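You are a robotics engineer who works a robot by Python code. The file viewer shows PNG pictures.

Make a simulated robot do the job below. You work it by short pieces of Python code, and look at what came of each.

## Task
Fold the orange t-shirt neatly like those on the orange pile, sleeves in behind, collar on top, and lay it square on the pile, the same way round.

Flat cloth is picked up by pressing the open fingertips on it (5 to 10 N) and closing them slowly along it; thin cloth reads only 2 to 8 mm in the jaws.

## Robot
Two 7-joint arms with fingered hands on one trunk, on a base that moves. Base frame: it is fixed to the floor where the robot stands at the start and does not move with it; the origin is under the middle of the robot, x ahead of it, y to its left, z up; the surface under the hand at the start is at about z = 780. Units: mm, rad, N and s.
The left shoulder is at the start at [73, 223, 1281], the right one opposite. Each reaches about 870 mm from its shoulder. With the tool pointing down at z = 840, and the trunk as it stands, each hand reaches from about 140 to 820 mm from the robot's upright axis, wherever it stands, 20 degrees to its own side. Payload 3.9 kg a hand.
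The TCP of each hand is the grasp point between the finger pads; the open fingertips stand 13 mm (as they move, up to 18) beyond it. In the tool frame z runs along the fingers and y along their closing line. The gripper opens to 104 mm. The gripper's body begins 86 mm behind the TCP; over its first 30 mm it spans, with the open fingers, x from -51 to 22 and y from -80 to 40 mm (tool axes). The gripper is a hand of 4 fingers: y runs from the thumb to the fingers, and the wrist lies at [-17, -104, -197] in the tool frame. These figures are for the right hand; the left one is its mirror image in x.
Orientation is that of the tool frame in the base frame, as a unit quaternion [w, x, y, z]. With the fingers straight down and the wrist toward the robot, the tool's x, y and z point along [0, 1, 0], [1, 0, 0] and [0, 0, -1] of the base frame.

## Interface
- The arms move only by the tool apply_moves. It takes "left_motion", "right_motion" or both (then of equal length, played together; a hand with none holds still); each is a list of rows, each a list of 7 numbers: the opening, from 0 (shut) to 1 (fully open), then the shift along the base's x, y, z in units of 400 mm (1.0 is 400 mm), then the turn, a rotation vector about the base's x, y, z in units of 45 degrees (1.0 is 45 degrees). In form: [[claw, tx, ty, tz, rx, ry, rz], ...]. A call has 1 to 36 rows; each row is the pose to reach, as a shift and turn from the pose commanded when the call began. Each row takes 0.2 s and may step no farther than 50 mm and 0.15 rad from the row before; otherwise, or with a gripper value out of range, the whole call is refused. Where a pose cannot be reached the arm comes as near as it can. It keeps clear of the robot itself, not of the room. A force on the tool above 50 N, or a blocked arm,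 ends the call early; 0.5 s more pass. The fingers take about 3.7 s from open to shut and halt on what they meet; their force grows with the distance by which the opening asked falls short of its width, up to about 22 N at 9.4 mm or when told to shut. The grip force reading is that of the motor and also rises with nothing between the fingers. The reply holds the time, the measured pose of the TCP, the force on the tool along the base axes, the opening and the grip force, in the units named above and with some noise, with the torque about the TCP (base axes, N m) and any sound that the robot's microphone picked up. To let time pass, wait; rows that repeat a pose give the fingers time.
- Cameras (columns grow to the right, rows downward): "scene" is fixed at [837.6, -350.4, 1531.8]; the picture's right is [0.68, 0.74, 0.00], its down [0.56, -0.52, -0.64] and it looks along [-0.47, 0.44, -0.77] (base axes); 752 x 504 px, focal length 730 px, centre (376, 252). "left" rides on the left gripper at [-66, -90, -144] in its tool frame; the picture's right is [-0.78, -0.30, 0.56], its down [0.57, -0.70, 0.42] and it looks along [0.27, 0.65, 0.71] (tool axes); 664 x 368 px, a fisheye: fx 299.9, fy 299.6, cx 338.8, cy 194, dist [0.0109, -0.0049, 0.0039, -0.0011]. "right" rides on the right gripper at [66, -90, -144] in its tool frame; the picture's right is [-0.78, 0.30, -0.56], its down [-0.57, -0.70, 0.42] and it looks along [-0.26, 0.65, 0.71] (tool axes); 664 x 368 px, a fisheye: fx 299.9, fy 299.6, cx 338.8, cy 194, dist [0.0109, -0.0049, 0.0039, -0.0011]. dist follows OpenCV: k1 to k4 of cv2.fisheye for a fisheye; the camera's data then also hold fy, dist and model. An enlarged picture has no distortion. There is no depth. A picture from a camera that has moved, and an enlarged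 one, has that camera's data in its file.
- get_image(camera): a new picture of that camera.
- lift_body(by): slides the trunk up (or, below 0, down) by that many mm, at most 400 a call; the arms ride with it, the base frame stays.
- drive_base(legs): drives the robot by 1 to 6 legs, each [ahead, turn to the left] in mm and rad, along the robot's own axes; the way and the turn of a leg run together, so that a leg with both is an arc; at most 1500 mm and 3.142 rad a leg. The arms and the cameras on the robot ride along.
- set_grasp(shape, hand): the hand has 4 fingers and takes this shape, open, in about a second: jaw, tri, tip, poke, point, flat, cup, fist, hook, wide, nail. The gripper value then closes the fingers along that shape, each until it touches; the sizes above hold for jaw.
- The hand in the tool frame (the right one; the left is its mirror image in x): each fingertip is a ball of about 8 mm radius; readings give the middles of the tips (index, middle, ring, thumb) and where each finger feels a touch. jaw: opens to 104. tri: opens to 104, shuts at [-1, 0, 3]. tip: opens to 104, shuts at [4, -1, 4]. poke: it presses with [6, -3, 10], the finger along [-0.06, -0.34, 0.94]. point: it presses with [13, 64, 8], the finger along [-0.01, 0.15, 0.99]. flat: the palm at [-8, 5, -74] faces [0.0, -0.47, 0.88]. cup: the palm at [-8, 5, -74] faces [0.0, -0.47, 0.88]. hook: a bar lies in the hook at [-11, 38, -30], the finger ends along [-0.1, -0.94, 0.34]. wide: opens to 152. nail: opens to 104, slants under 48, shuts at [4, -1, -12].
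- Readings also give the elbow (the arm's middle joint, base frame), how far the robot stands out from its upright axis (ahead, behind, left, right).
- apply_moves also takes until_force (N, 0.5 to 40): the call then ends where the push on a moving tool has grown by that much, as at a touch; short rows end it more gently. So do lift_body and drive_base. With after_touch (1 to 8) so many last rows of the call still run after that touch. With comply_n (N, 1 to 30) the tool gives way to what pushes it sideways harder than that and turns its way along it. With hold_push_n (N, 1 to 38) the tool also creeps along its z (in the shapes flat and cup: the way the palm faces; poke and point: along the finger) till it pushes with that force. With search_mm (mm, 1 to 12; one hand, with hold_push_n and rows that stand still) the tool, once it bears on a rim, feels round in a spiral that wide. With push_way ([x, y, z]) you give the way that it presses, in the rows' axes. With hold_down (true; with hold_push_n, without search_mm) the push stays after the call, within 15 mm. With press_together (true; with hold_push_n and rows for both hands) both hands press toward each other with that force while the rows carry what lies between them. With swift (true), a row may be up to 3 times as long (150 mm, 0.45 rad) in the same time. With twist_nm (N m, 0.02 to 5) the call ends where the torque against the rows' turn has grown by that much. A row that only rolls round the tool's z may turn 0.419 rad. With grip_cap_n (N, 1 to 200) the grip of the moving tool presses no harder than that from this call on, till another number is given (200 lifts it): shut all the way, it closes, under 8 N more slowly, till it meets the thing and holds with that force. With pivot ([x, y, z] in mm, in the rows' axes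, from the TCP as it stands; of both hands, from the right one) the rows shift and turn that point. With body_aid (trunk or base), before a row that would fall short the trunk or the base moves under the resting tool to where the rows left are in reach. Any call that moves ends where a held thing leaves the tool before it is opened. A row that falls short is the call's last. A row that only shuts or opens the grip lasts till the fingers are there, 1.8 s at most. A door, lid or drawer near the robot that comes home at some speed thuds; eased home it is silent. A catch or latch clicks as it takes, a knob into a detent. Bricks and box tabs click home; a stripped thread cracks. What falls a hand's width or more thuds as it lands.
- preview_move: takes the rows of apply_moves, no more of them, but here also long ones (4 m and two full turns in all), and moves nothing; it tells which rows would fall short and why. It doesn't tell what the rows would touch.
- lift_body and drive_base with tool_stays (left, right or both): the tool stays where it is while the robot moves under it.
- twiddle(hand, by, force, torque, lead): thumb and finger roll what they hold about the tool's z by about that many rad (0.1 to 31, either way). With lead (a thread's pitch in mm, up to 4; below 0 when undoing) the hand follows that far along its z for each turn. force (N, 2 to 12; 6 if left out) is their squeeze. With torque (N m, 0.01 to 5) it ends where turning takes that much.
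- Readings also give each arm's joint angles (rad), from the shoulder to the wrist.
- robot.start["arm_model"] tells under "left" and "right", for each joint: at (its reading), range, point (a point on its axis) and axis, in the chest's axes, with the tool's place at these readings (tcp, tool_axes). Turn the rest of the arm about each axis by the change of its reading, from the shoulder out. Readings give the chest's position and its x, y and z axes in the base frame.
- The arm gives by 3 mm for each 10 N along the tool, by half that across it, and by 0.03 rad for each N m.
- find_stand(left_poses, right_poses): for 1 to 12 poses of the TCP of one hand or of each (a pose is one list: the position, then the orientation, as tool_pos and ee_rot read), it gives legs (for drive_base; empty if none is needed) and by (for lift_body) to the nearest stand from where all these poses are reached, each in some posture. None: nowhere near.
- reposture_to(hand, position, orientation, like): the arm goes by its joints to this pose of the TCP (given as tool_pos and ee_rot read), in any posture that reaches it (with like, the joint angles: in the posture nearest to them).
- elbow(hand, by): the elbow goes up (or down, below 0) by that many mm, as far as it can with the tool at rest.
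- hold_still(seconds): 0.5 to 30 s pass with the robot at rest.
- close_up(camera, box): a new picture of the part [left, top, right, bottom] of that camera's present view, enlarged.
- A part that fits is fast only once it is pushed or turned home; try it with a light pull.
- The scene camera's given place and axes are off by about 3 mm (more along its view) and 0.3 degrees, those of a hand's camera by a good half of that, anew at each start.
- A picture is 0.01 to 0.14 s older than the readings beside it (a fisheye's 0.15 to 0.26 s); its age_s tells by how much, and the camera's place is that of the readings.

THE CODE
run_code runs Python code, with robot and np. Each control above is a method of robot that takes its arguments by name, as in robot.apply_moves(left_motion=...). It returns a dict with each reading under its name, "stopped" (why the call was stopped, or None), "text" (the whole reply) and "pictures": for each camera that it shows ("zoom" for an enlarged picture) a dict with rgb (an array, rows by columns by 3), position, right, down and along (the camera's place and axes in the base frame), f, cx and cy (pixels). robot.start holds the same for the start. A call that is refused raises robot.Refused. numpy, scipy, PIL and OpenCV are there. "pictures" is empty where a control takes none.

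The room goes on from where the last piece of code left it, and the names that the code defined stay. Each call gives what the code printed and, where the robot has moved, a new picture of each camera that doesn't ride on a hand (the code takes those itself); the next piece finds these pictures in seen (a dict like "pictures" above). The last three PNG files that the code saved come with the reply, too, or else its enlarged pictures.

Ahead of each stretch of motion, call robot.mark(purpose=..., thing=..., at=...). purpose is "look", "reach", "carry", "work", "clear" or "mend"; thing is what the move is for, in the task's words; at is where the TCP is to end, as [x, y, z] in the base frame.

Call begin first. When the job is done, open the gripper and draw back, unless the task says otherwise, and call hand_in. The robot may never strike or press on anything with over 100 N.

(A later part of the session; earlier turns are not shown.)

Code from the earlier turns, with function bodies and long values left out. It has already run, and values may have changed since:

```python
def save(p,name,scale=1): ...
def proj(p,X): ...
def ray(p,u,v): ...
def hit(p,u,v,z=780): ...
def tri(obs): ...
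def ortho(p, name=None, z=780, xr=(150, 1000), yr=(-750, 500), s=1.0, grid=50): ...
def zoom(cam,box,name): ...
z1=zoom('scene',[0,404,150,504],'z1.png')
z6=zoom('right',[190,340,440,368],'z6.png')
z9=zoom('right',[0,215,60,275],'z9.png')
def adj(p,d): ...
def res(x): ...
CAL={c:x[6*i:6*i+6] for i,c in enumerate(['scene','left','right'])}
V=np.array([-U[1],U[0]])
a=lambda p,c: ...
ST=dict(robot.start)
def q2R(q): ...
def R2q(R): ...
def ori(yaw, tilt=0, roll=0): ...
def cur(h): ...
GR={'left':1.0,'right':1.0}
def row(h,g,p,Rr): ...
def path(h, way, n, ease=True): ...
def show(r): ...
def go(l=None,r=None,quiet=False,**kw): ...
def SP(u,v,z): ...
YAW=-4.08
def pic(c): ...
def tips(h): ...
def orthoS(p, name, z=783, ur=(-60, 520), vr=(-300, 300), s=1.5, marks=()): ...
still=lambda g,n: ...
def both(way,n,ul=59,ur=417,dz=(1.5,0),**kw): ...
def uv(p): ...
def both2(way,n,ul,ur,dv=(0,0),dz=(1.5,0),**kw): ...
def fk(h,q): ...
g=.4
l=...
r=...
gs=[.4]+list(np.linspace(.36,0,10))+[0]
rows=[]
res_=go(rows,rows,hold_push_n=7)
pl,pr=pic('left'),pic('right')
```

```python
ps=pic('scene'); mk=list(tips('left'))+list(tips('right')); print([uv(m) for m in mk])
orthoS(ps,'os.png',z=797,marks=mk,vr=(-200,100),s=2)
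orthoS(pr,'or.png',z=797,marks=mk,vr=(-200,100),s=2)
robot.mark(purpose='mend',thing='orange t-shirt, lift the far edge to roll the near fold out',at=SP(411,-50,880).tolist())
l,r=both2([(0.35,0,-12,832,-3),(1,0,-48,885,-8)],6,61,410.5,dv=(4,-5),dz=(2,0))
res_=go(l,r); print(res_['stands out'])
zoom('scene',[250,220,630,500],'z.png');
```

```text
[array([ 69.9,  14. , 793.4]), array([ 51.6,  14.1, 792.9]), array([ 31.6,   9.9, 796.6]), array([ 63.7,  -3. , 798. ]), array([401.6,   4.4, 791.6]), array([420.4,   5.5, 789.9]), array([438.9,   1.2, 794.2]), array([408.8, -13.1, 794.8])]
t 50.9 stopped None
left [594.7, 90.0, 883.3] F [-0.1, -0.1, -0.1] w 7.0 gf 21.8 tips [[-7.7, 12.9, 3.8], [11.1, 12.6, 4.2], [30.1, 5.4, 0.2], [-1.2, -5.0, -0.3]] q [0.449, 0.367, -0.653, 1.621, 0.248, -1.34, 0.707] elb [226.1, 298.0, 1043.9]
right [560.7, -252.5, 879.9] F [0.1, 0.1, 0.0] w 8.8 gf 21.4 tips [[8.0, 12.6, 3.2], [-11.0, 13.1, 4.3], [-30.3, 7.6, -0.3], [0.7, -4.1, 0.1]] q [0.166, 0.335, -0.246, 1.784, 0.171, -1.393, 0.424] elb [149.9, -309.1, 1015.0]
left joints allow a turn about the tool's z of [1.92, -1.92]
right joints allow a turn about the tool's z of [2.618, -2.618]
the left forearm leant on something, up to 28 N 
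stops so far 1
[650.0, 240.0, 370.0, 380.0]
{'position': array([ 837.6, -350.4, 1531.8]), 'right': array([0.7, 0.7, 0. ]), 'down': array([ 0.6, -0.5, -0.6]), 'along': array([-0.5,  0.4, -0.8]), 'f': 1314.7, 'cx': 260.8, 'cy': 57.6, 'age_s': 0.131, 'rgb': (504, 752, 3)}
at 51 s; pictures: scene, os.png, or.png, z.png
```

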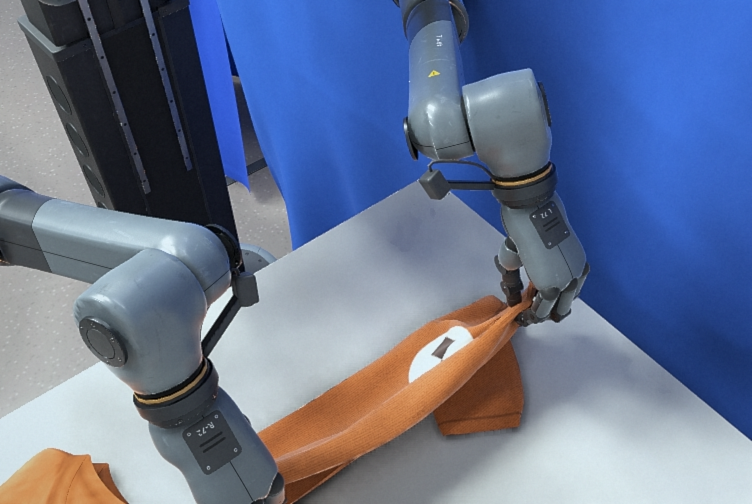

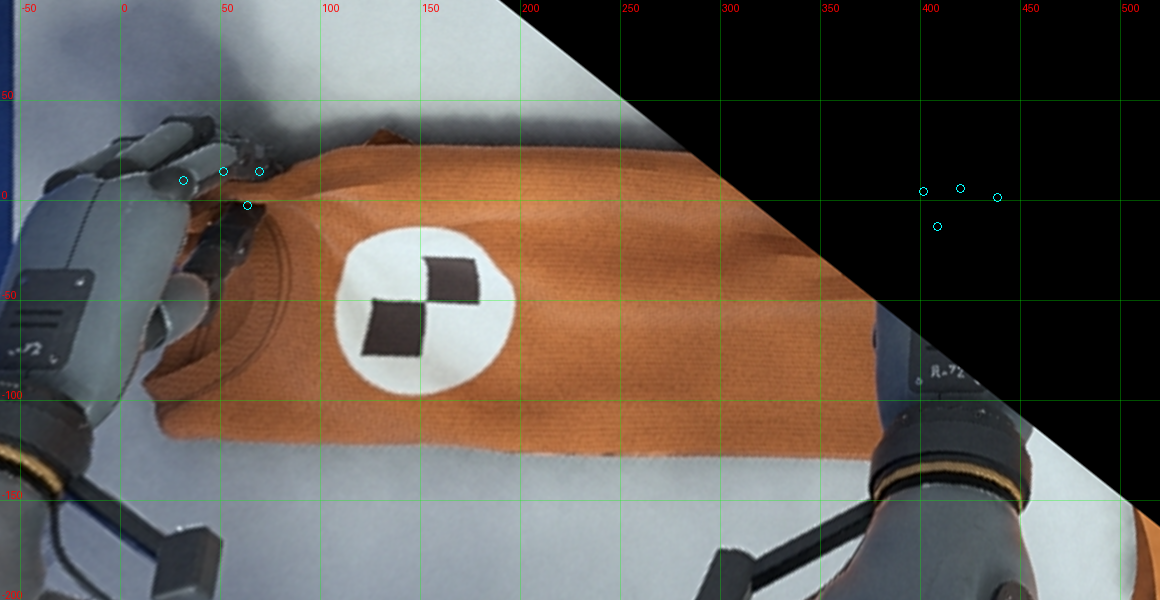

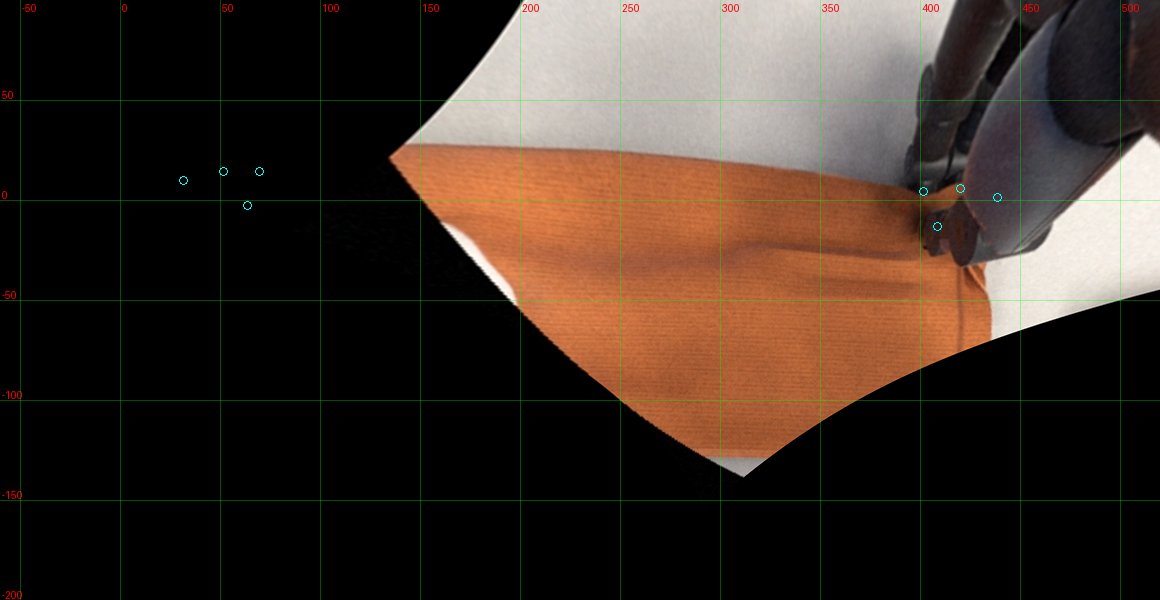

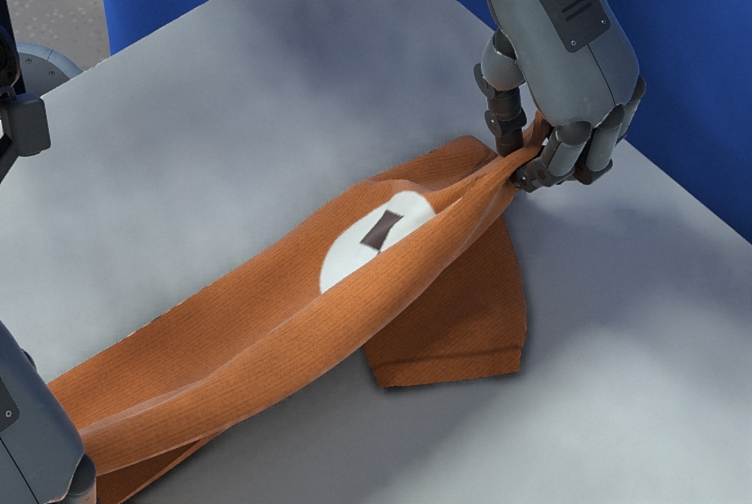

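```python
robot.mark(purpose='mend',thing='left elbow, away from the blue backdrop',at=cur('left')[0].tolist())
res_=robot.elbow(hand='left',by=-32); ST.update(res_); show(res_); print(res_['stands out'])
```

```text
t 52.4 stopped None
left [595.1, 95.8, 881.8] F [-0.2, 0.1, 0.3] w 7.0 gf 21.4 tips [[-7.7, 12.9, 3.8], [11.1, 12.6, 4.2], [30.1, 5.4, 0.2], [-1.2, -5.0, -0.3]] q [0.347, 0.042, -0.37, 1.555, -0.024, -1.386, 0.41] elb [196.9, 216.0, 1017.0]
right [560.5, -248.8, 881.3] F [0.2, 0.4, -0.1] w 8.8 gf 22.0 tips [[8.0, 12.6, 3.2], [-11.0, 13.1, 4.3], [-30.3, 7.6, -0.3], [0.7, -4.1, 0.1]] q [0.166, 0.337, -0.244, 1.787, 0.173, -1.398, 0.424] elb [149.9, -309.0, 1014.0]
the left forearm leant on something, up to 25 N 
stops so far 1
[650.0, 240.0, 290.0, 380.0]
at 53 s; pictures: scene
```

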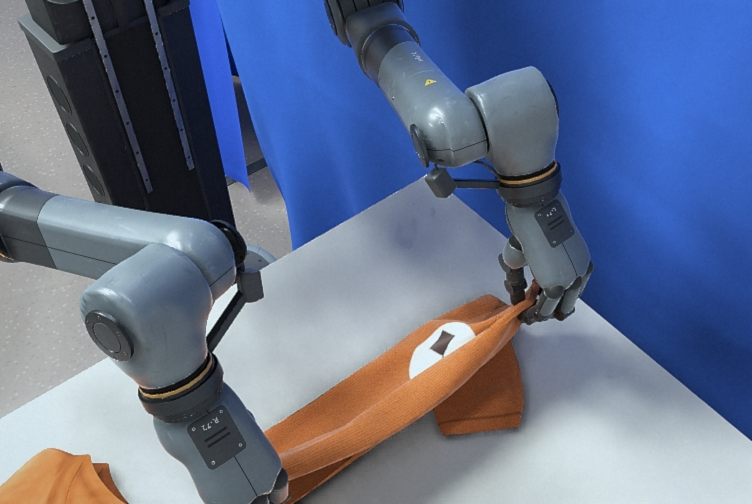

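```python
robot.mark(purpose='mend',thing='orange t-shirt, lift the far edge to roll the near fold out',at=SP(412,-112,950).tolist())
l,r=both2([(1,0,-78,920,-10)],3,58,411,dv=(4,-5),dz=(1.5,0),ease=False)
res_=go(l,r,quiet=True); print(res_['left_elbow'],res_['stands out'],res_['stopped'],res_['left_wrist_force'],res_['right_wrist_force'])
if res_['left_elbow'][1]<250 and not res_['stopped']:
    l,r=both2([(1,0,-106,950,-12)],3,58,412,dv=(4,-5),dz=(1.5,0),ease=False)
    res_=go(l,r); print(res_['stands out'])
pl,pr,ps=pic('left'),pic('right'),pic('scene'); save(pl,'l.png',2); save(pr,'r.png',2)
zoom('scene',[180,190,600,504],'z.png');
```

```text
[199.1, 262.9, 1021.0] [620.0, 240.0, 330.0, 390.0] None [-0.2, -0.5, -0.4] [0.2, 0.9, -0.1]
{'position': array([ 837.6, -350.4, 1531.8]), 'right': array([0.7, 0.7, 0. ]), 'down': array([ 0.6, -0.5, -0.6]), 'along': array([-0.5,  0.4, -0.8]), 'f': 1172.4, 'cx': 353.5, 'cy': 99.5, 'age_s': 0.128, 'rgb': (504, 752, 3)}
at 56 s; pictures: scene, l.png, r.png, z.png
```

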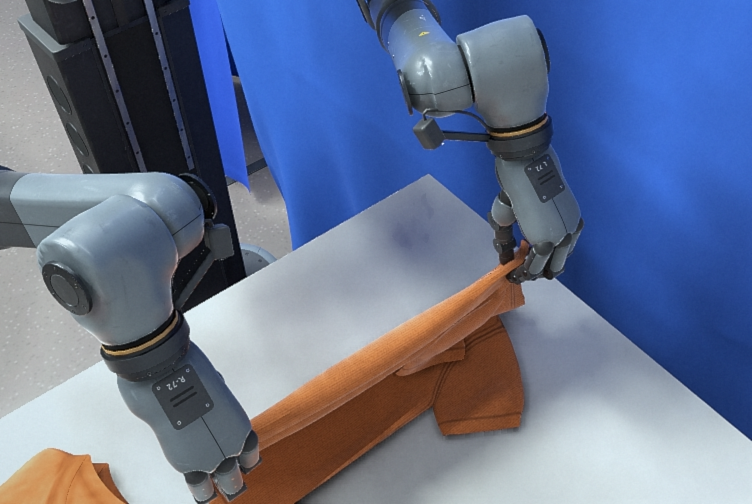

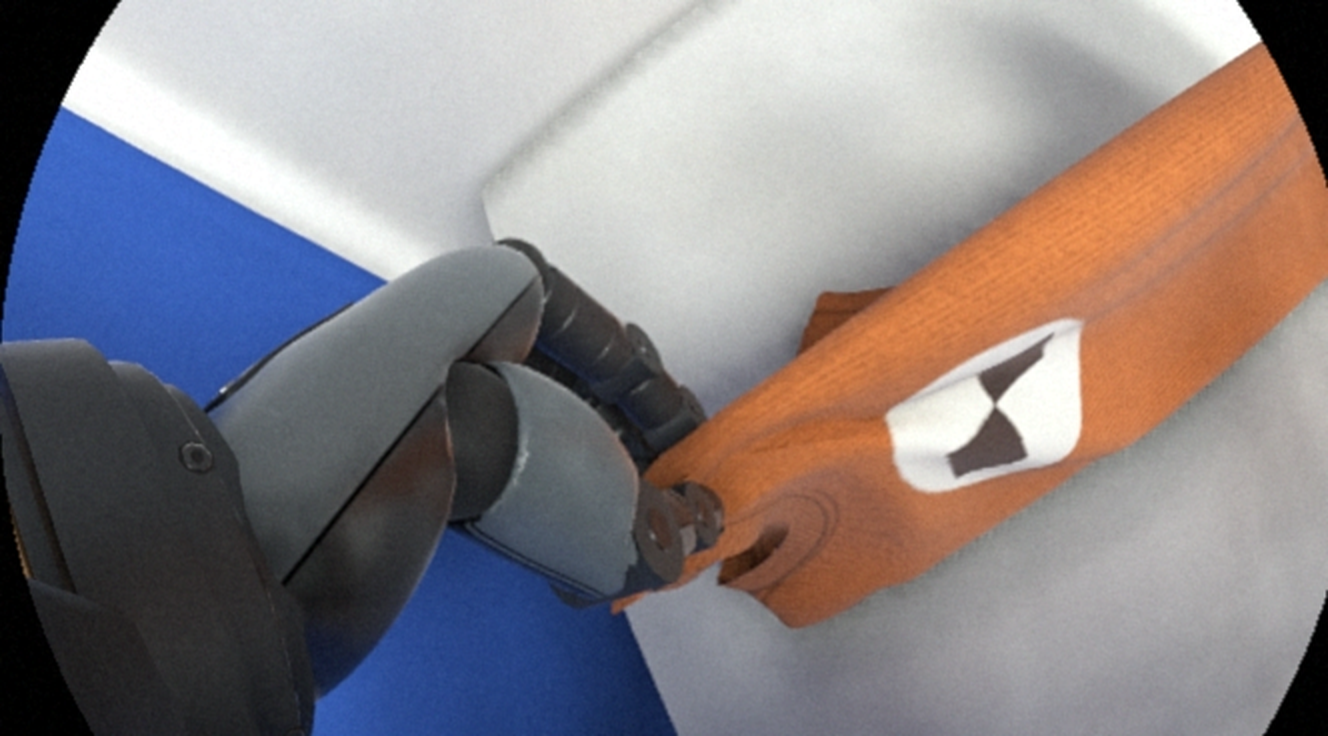

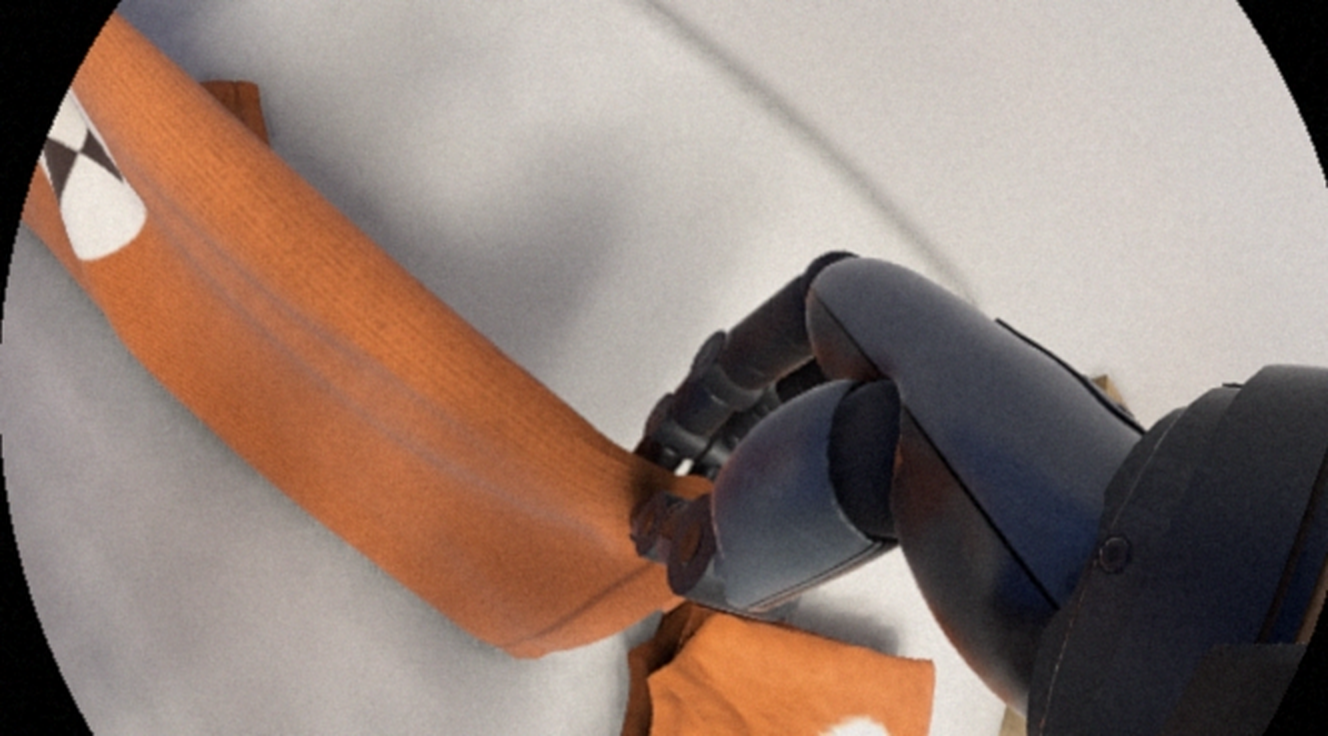

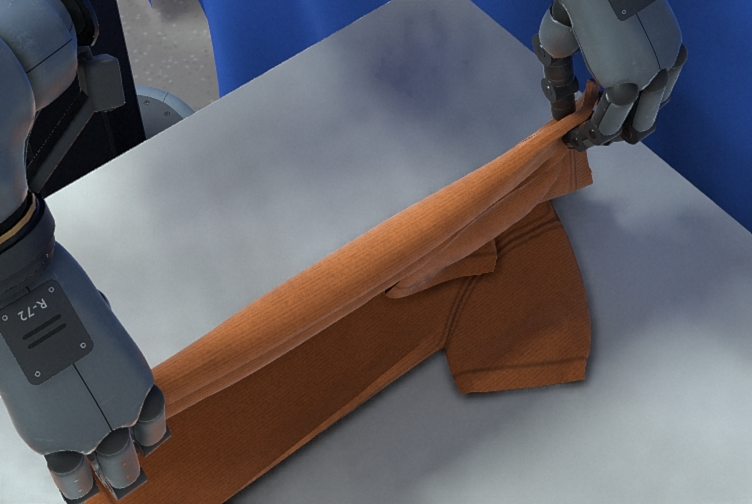

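```python
robot.mark(purpose='mend',thing='left elbow, away from the blue backdrop',at=cur('left')[0].tolist())
res_=robot.elbow(hand='left',by=-12); ST.update(res_); print(res_['left_elbow'],res_['stands out'],res_['stopped'])
robot.mark(purpose='mend',thing='orange t-shirt, lift the far edge to roll the near fold out',at=SP(412,-103,943).tolist())
l,r=both2([(1,0,-98,944,-12)],3,58,411,dv=(5,-5),dz=(2,-2),ease=False)
res_=go(l,r); print(res_['stands out'])
pl,pr,ps=pic('left'),pic('right'),pic('scene')
mk=list(tips('left'))+list(tips('right'))
orthoS(ps,'os.png',z=790,marks=mk,vr=(-230,70),s=2); save(pr,'r.png',2)
zoom('scene',[180,190,600,504],'z.png');
```

```text
[187.0, 223.0, 1013.0] [620.0, 240.0, 290.0, 390.0] None
t 58.0 stopped None
left [547.0, 102.7, 946.7] F [-0.2, 0.1, -0.6] w 7.0 gf 21.8 tips [[-7.7, 12.9, 3.8], [11.1, 12.6, 4.2], [30.1, 5.4, 0.2], [-1.2, -5.0, -0.3]] q [0.326, 0.136, -0.422, 1.838, 0.072, -1.667, 0.469] elb [192.9, 242.9, 1015.9]
right [512.5, -248.5, 942.4] F [0.1, 0.1, 0.0] w 8.8 gf 21.9 tips [[8.0, 12.6, 3.2], [-11.0, 13.1, 4.3], [-30.3, 7.6, -0.3], [0.7, -4.1, 0.1]] q [0.122, 0.354, -0.199, 2.037, 0.222, -1.653, 0.421] elb [136.8, -316.0, 1012.9]
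left joints allow a turn about the tool's z of [3.665, -1.047]
right joints allow a turn about the tool's z of [1.222, -3.84]
stops so far 1
[600.0, 240.0, 310.0, 380.0]
{'position': array([ 837.6, -350.4, 1531.8]), 'right': array([0.7, 0.7, 0. ]), 'down': array([ 0.6, -0.5, -0.6]), 'along': array([-0.5,  0.4, -0.8]), 'f': 1172.4, 'cx': 353.5, 'cy': 99.5, 'age_s': 0.135, 'rgb': (504, 752, 3)}
at 58 s; pictures: scene, os.png, r.png, z.png
```

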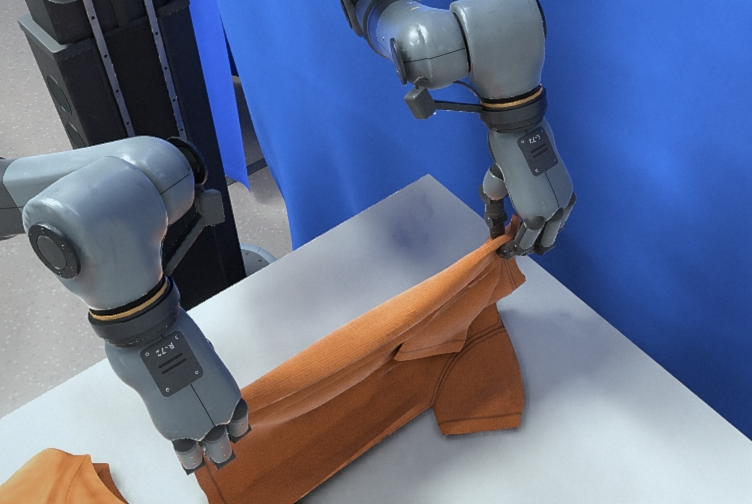

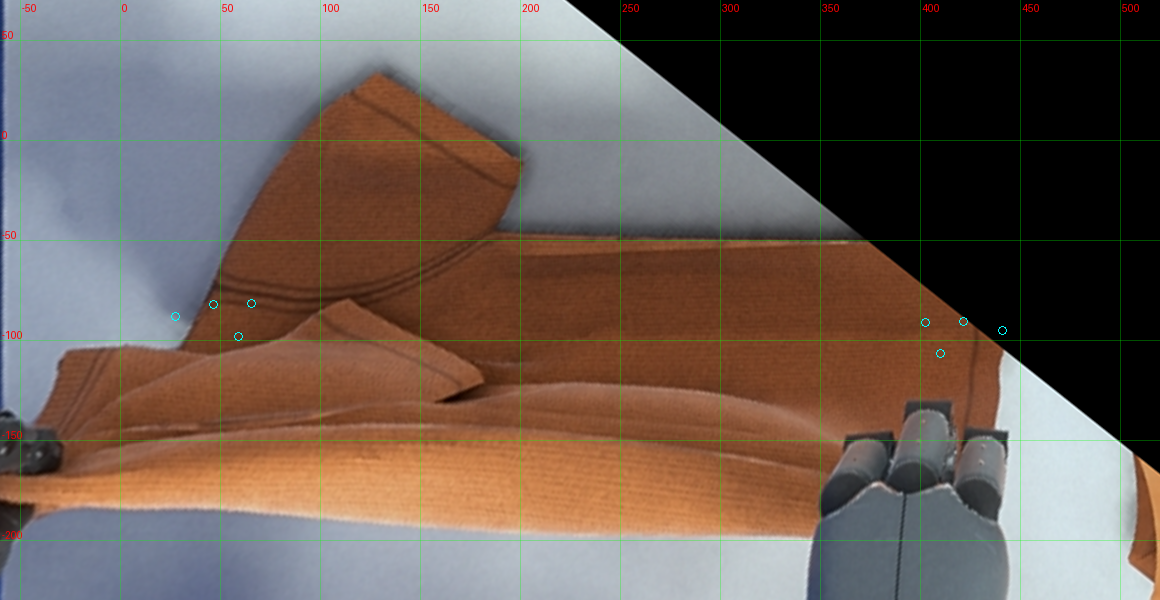

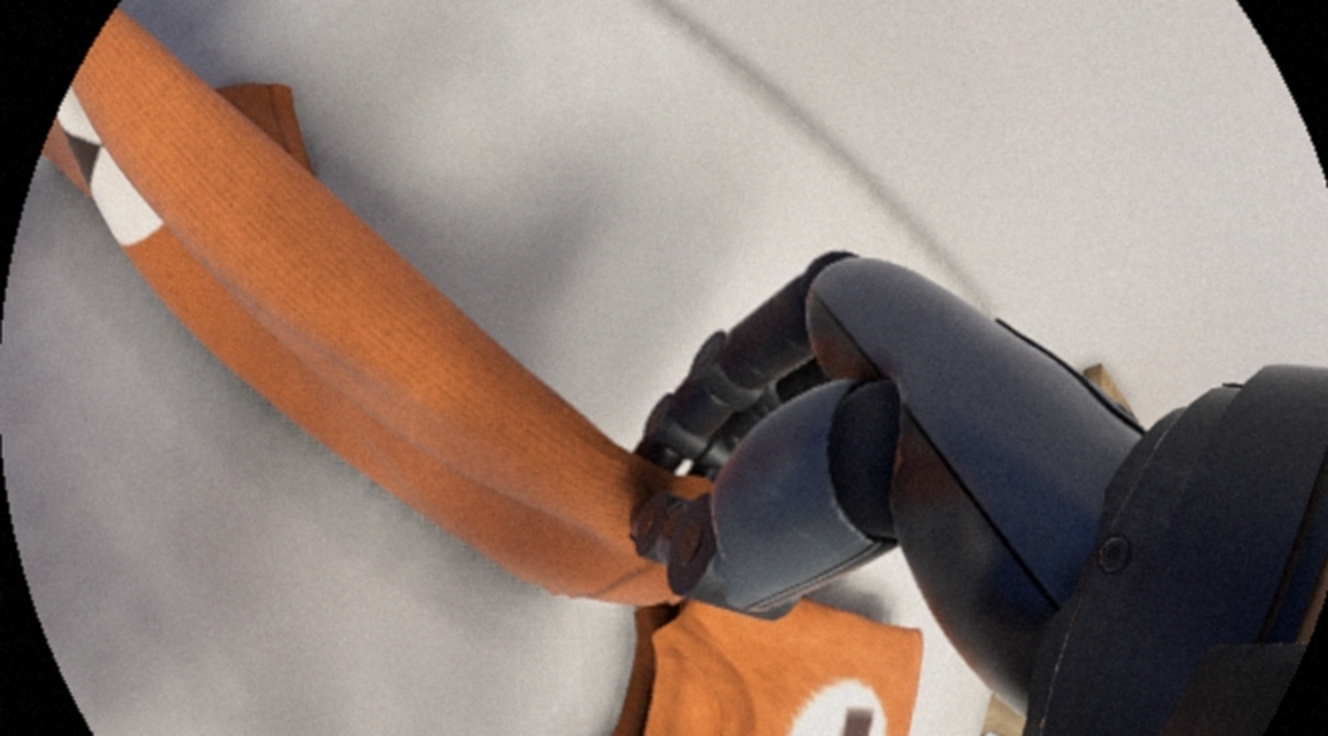

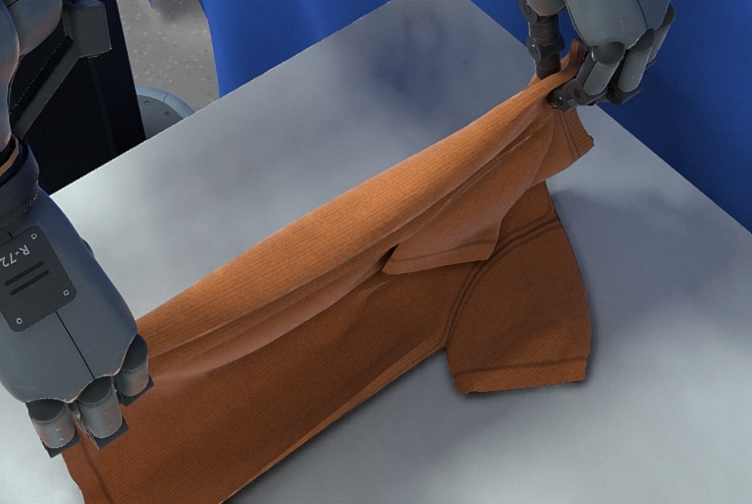

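```python
l,r=both2([(0.5,0,30,805,-10),(1,.36,56,810,-8)],2,59,411,dv=(1,-3))
print(robot.preview_move(left_motion=l,right_motion=r)['text'])
robot.mark(purpose='mend',thing='orange t-shirt, lay the far side in behind again',at=SP(411,24,803).tolist())
l,r=both2([(0.4,0,-46,894,-12),(0.72,0,-6,845,-12),(1,0,27,804,-11)],13,59,411,dv=(1,-3),dz=(2,-1))
res_=go(l,r); print(res_['stands out'])
pl,pr,ps=pic('left'),pic('right'),pic('scene')
mk=list(tips('left'))+list(tips('right'))
orthoS(ps,'os.png',z=797,marks=mk,vr=(-180,120),s=2); orthoS(pr,'or.png',z=797,marks=mk,vr=(-180,120),s=2)
zoom('scene',[330,280,650,504],'z.png');
```

```text
every row is in reach
left fingertips at the last pose, as now bent (base frame): [[709.0, 82.0, 806.0], [710.0, 101.0, 806.0], [706.0, 121.0, 810.0], [693.0, 91.0, 812.0]]
right fingertips at the last pose, as now bent (base frame): [[681.0, -253.0, 804.0], [679.0, -272.0, 804.0], [674.0, -290.0, 808.0], [664.0, -259.0, 810.0]]
t 61.3 stopped None
left [668.1, 93.2, 805.8] F [0.1, 0.0, 0.6] w 7.0 gf 22.1 tips [[-7.7, 12.9, 3.8], [11.1, 12.6, 4.2], [30.1, 5.4, 0.2], [-1.2, -5.0, -0.3]] q [0.691, 0.211, -0.675, 0.991, 0.349, -1.045, 0.599] elb [282.8, 240.1, 1075.9]
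right [639.8, -257.8, 802.2] F [0.1, 0.5, 0.2] w 8.8 gf 22.2 tips [[8.0, 12.6, 3.2], [-11.0, 13.1, 4.3], [-30.3, 7.6, -0.3], [0.7, -4.1, 0.1]] q [0.435, 0.302, -0.279, 1.206, 0.25, -1.121, 0.374] elb [226.1, -289.0, 1041.0]
left joints allow a turn about the tool's z of [0.873, -0.873]
right joints allow a turn about the tool's z of [1.396, -1.047]
stops so far 1
[720.0, 240.0, 320.0, 360.0]
{'position': array([ 837.6, -350.4, 1531.8]), 'right': array([0.7, 0.7, 0. ]), 'down': array([ 0.6, -0.5, -0.6]), 'along': array([-0.5,  0.4, -0.8]), 'f': 1643.4, 'cx': 119.5, 'cy': -63.0, 'age_s': 0.119, 'rgb': (504, 752, 3)}
at 62 s; pictures: scene, os.png, or.png, z.png
```

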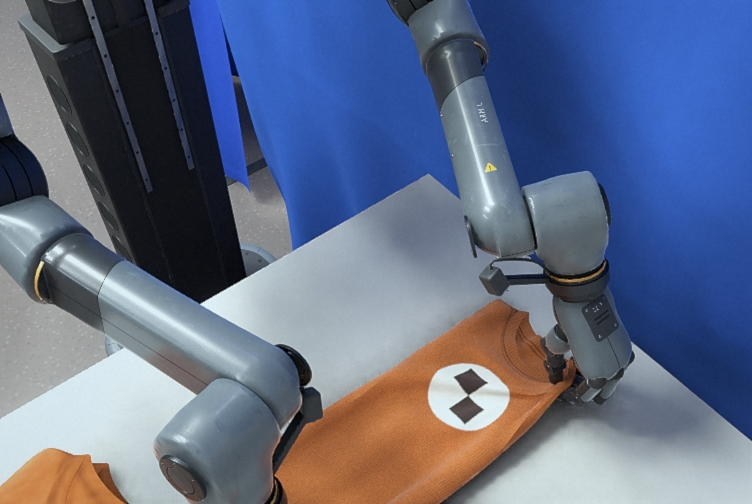

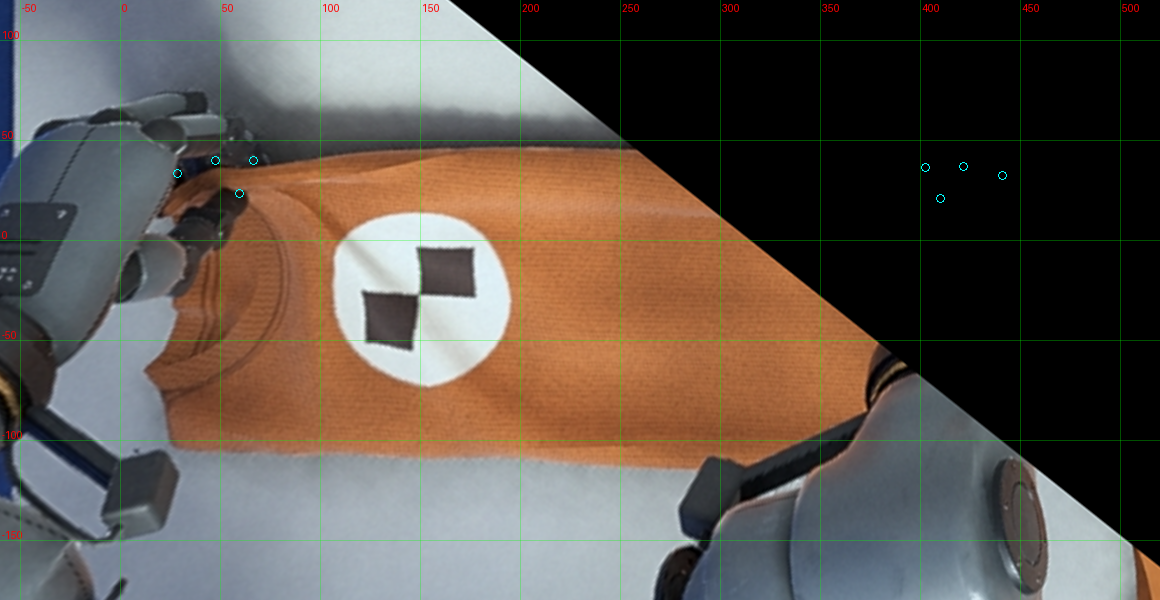

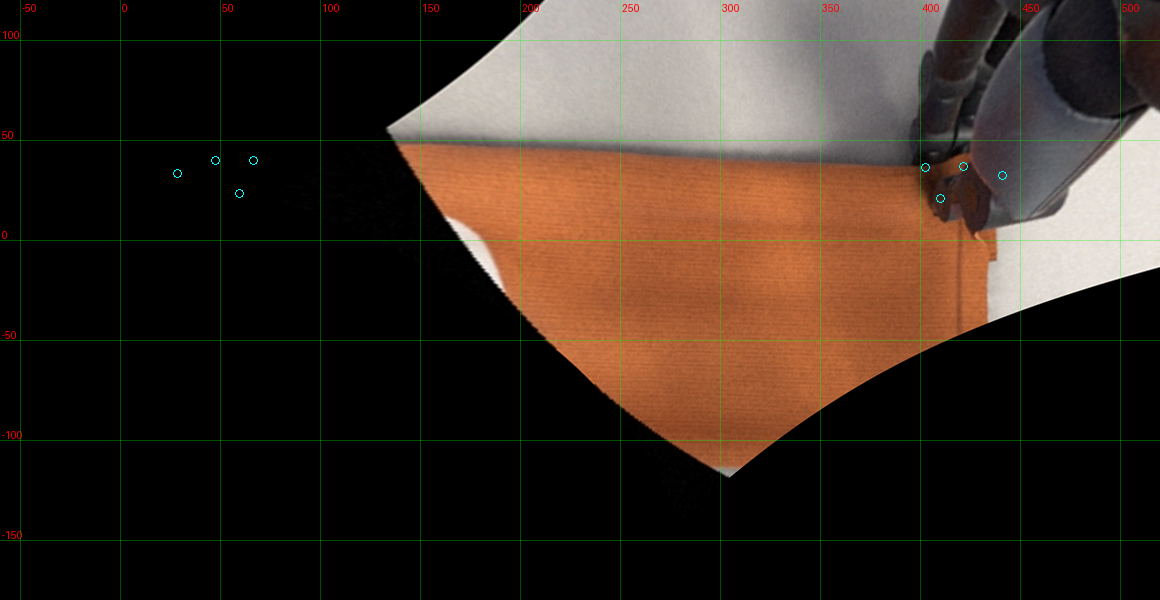

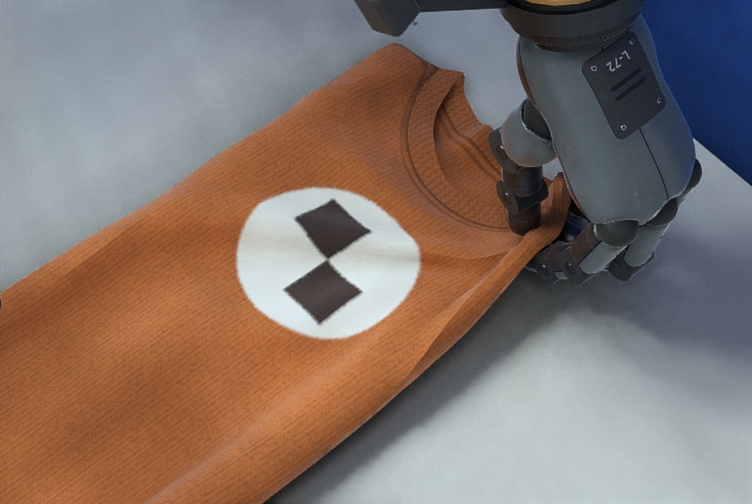

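```python
robot.mark(purpose='clear',thing='orange t-shirt, let go of the far fold',at=SP(411,57,808).tolist())
l,r=both2([(0.25,0,36,804,-11),(0.6,0.2,43,805,-11),(1,0.38,60,808,-10)],10,59,411,dv=(1,-4),dz=(2,-1),ease=False)
res_=go(l,r)
pl,pr,ps=pic('left'),pic('right'),pic('scene')
mk=list(tips('left'))+list(tips('right'))
orthoS(ps,'os.png',z=797,marks=mk,vr=(-180,120),s=2); orthoS(pr,'or.png',z=797,marks=mk,vr=(-180,120),s=2)
zoom('scene',[330,280,650,504],'z.png');
```

```text
t 64.2 stopped None
left [701.4, 91.7, 809.6] F [0.2, 0.1, -0.3] w 38.0 gf 0.1 tips [[-9.0, 27.7, 3.4], [10.4, 27.1, 4.2], [31.9, 27.6, 0.1], [0.3, -28.4, 2.9]] q [0.822, 0.15, -0.681, 0.757, 0.394, -0.944, 0.569] elb [308.2, 214.0, 1101.2]
right [670.3, -259.6, 807.6] F [0.1, 0.2, 0.2] w 39.2 gf 0.0 tips [[9.3, 27.2, 4.1], [-11.4, 27.0, 4.4], [-32.3, 27.7, -0.1], [-0.4, -27.7, 3.5]] q [0.541, 0.295, -0.286, 1.058, 0.271, -1.065, 0.36] elb [254.0, -282.0, 1058.2]
left joints allow a turn about the tool's z of [0.524, -0.524]
right joints allow a turn about the tool's z of [1.047, -0.873]
stops so far 1
{'position': array([ 837.6, -350.4, 1531.8]), 'right': array([0.7, 0.7, 0. ]), 'down': array([ 0.6, -0.5, -0.6]), 'along': array([-0.5,  0.4, -0.8]), 'f': 1643.4, 'cx': 119.5, 'cy': -63.0, 'age_s': 0.136, 'rgb': (504, 752, 3)}
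at 64 s; pictures: scene, os.png, or.png, z.png
```

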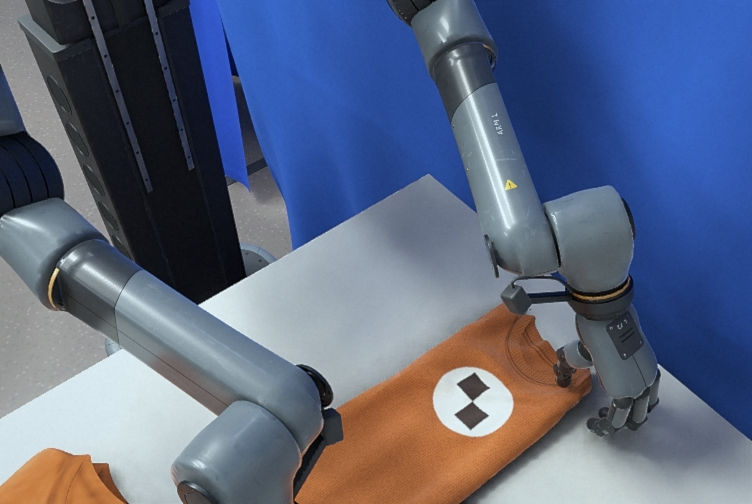

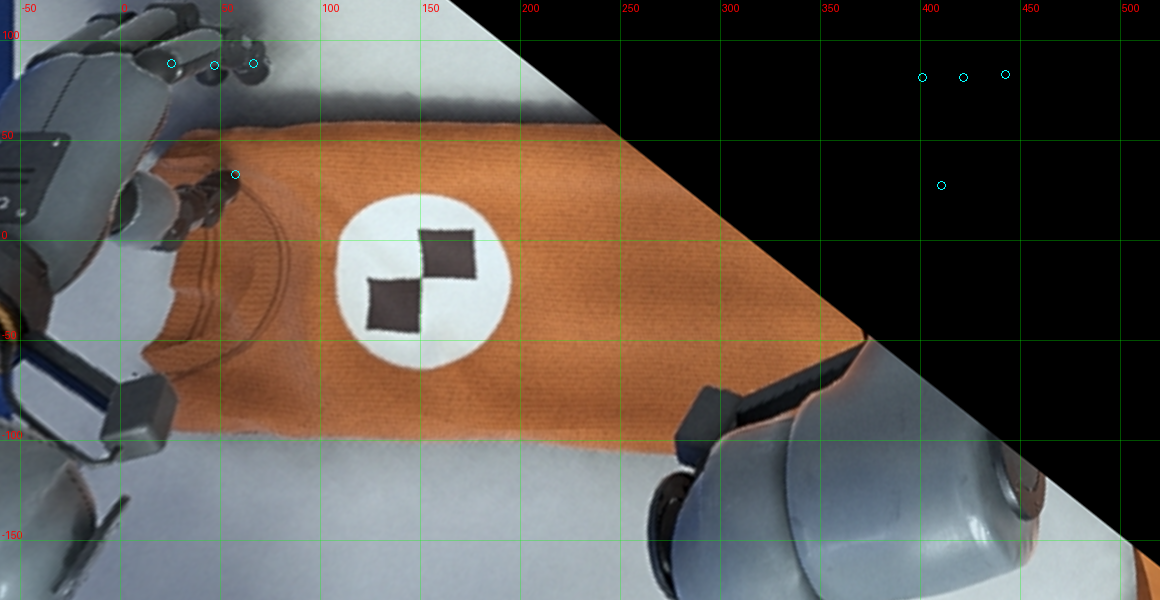

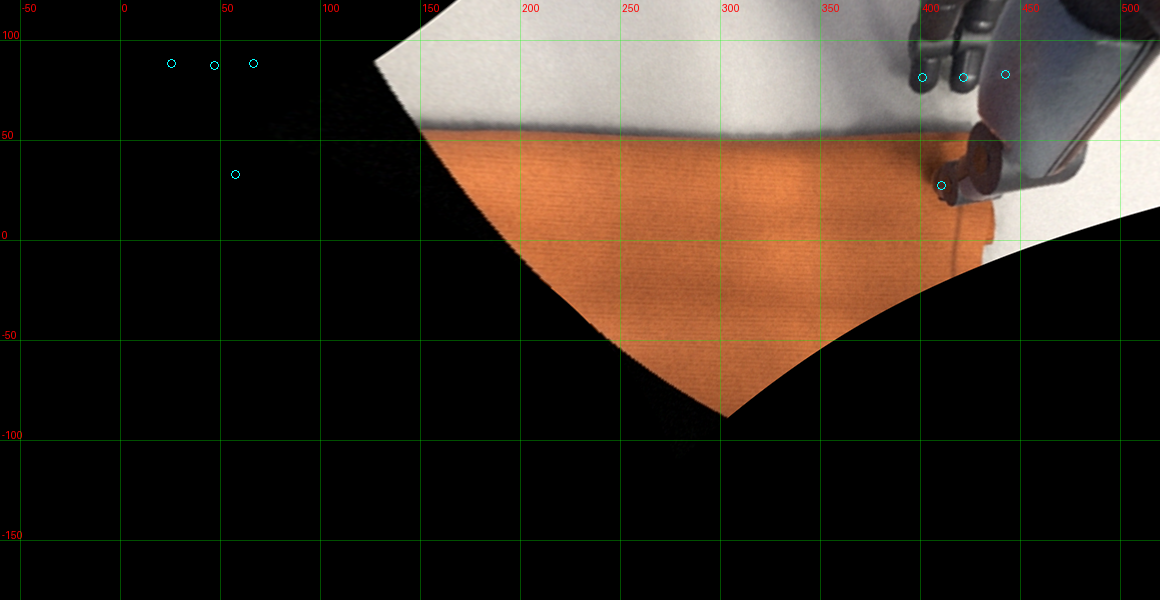

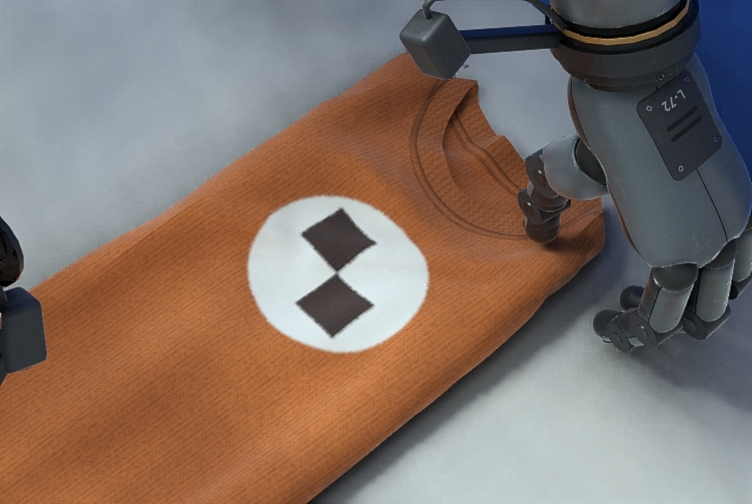

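```python
pl,pr,ps=pic('left'),pic('right'),pic('scene')
save(pl,'l.png',2); save(pr,'r.png',2); save(ps,'s.png',2)
print(cur('left')[0],cur('right')[0],GR)
```

```text
[701.4  91.7 809.6] [ 670.3 -259.6  807.6] {'left': 0.38, 'right': 0.38}
at 64 s; pictures: l.png, r.png, s.png
```

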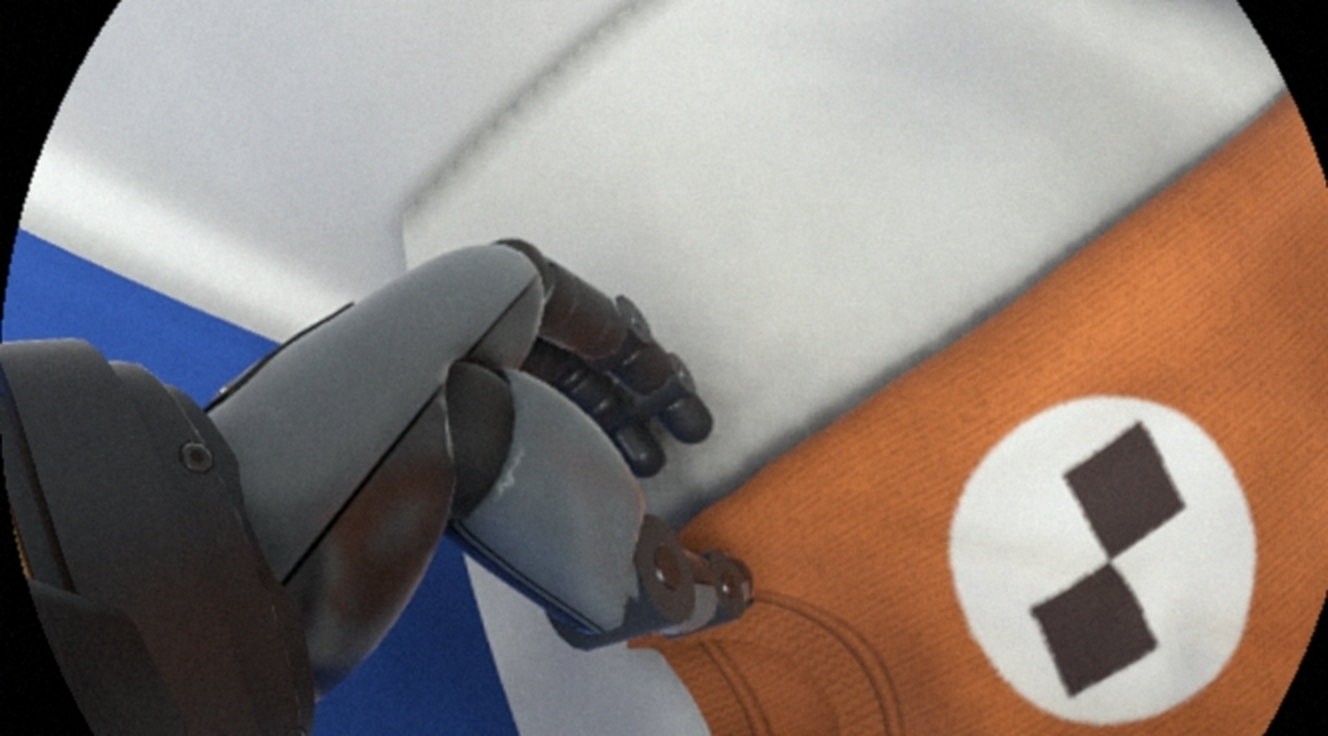

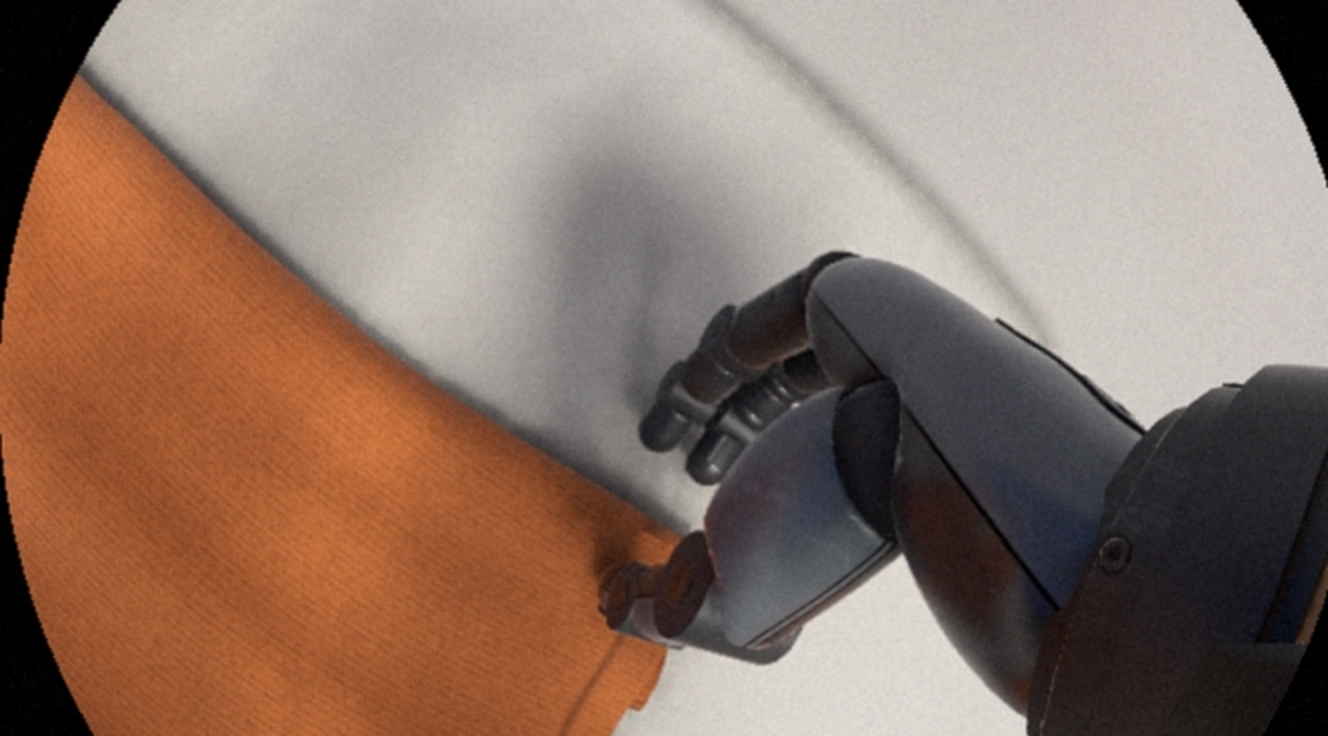

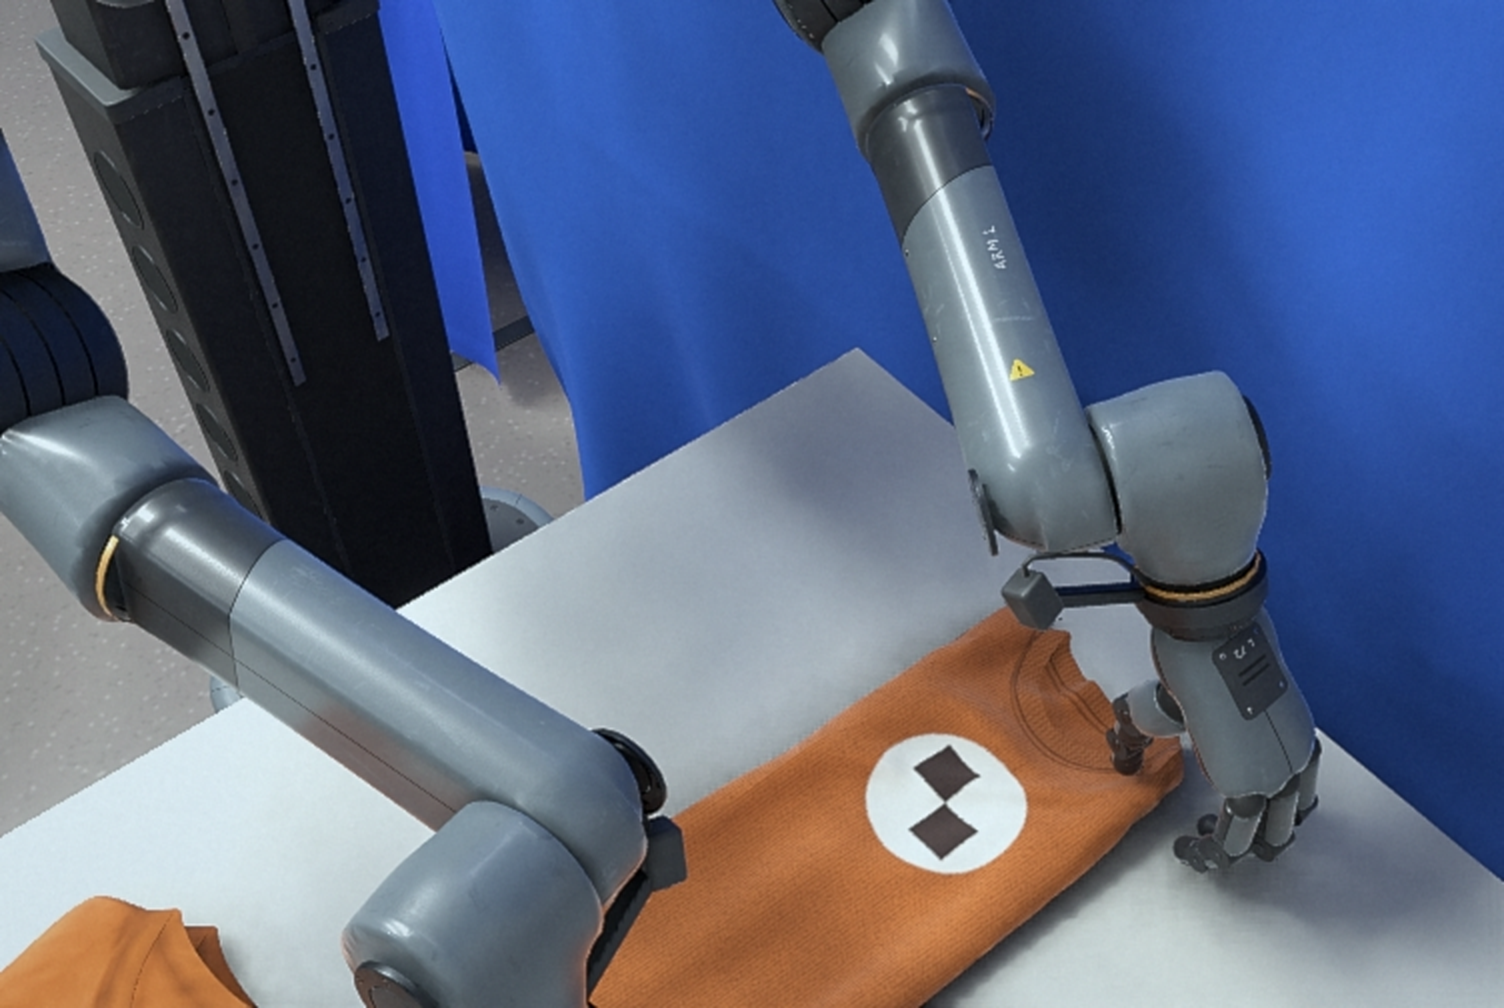

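```python
for nm,a_,b_ in [('logo c',(946,803),(1111,560)),('sq1 corner',(948,745),(1069,697)),('sq2 corner',(943,860),(1141,422)),('sq1 r',(979,776),(1031,610)),('sq2 l',(909,829),(1185,506))]:
    X,e=tri([(ps,a_[0]/2,a_[1]/2),(pl,b_[0]/2,b_[1]/2)]); print(nm,uv(X),np.array(e))
orthoS(pl,'ol.png',z=805,vr=(-180,120),s=2); orthoS(ps,'os.png',z=805,vr=(-180,120),s=2)
z6a,z9a,z1a=adj(z6,CAL['right']),adj(z9,CAL['right']),adj(z1,CAL['scene'])
for z in (800,810,820):
    print(z,'far',hit(z6a,243,226,z),hit(z6a,503,310,z),'near',hit(z9a,546,362,z),hit(z9a,660,359,z),'fold',hit(z6a,507,330,z),hit(z6a,485,660,z),'scene near',hit(z1a,215,235,z),hit(z1a,5,410,z))
```

```text
logo c [151.9 -17.5 799.6] [0.8 0.8]
sq1 corner [125.5 -42.7 800.8] [0. 0.]
sq2 corner [178.5   7.2 802.1] [1.2 1.2]
sq1 r [127.4 -16.4 803.8] [0.3 0.3]
sq2 l [177.8 -19.  796.9] [0.4 0.4]
800 far [ 536.7 -351.7  800. ] [ 566.3 -544.2  800. ] near [ 354.6 -382.4  800. ] [ 374.1 -487.4  800. ] fold [ 556.4 -550.5  800. ] [ 407.1 -573.5  800. ] scene near [ 345.2 -377.6  800. ] [ 351.9 -427.1  800. ]
810 far [ 534.3 -348.5  810. ] [ 563.1 -536.1  810. ] near [ 356.8 -378.4  810. ] [ 375.9 -480.7  810. ] fold [ 553.5 -542.2  810. ] [ 408.  -564.5  810. ] scene near [ 352.  -377.2  810. ] [ 358.5 -426.1  810. ]
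820 far [ 531.8 -345.3  820. ] [ 560.  -527.9  820. ] near [ 359.1 -374.4  820. ] [ 377.6 -474.   820. ] fold [ 550.5 -533.8  820. ] [ 408.9 -555.6  820. ] scene near [ 358.7 -376.8  820. ] [ 365.1 -425.   820. ]
at 64 s; pictures: ol.png, os.png
```

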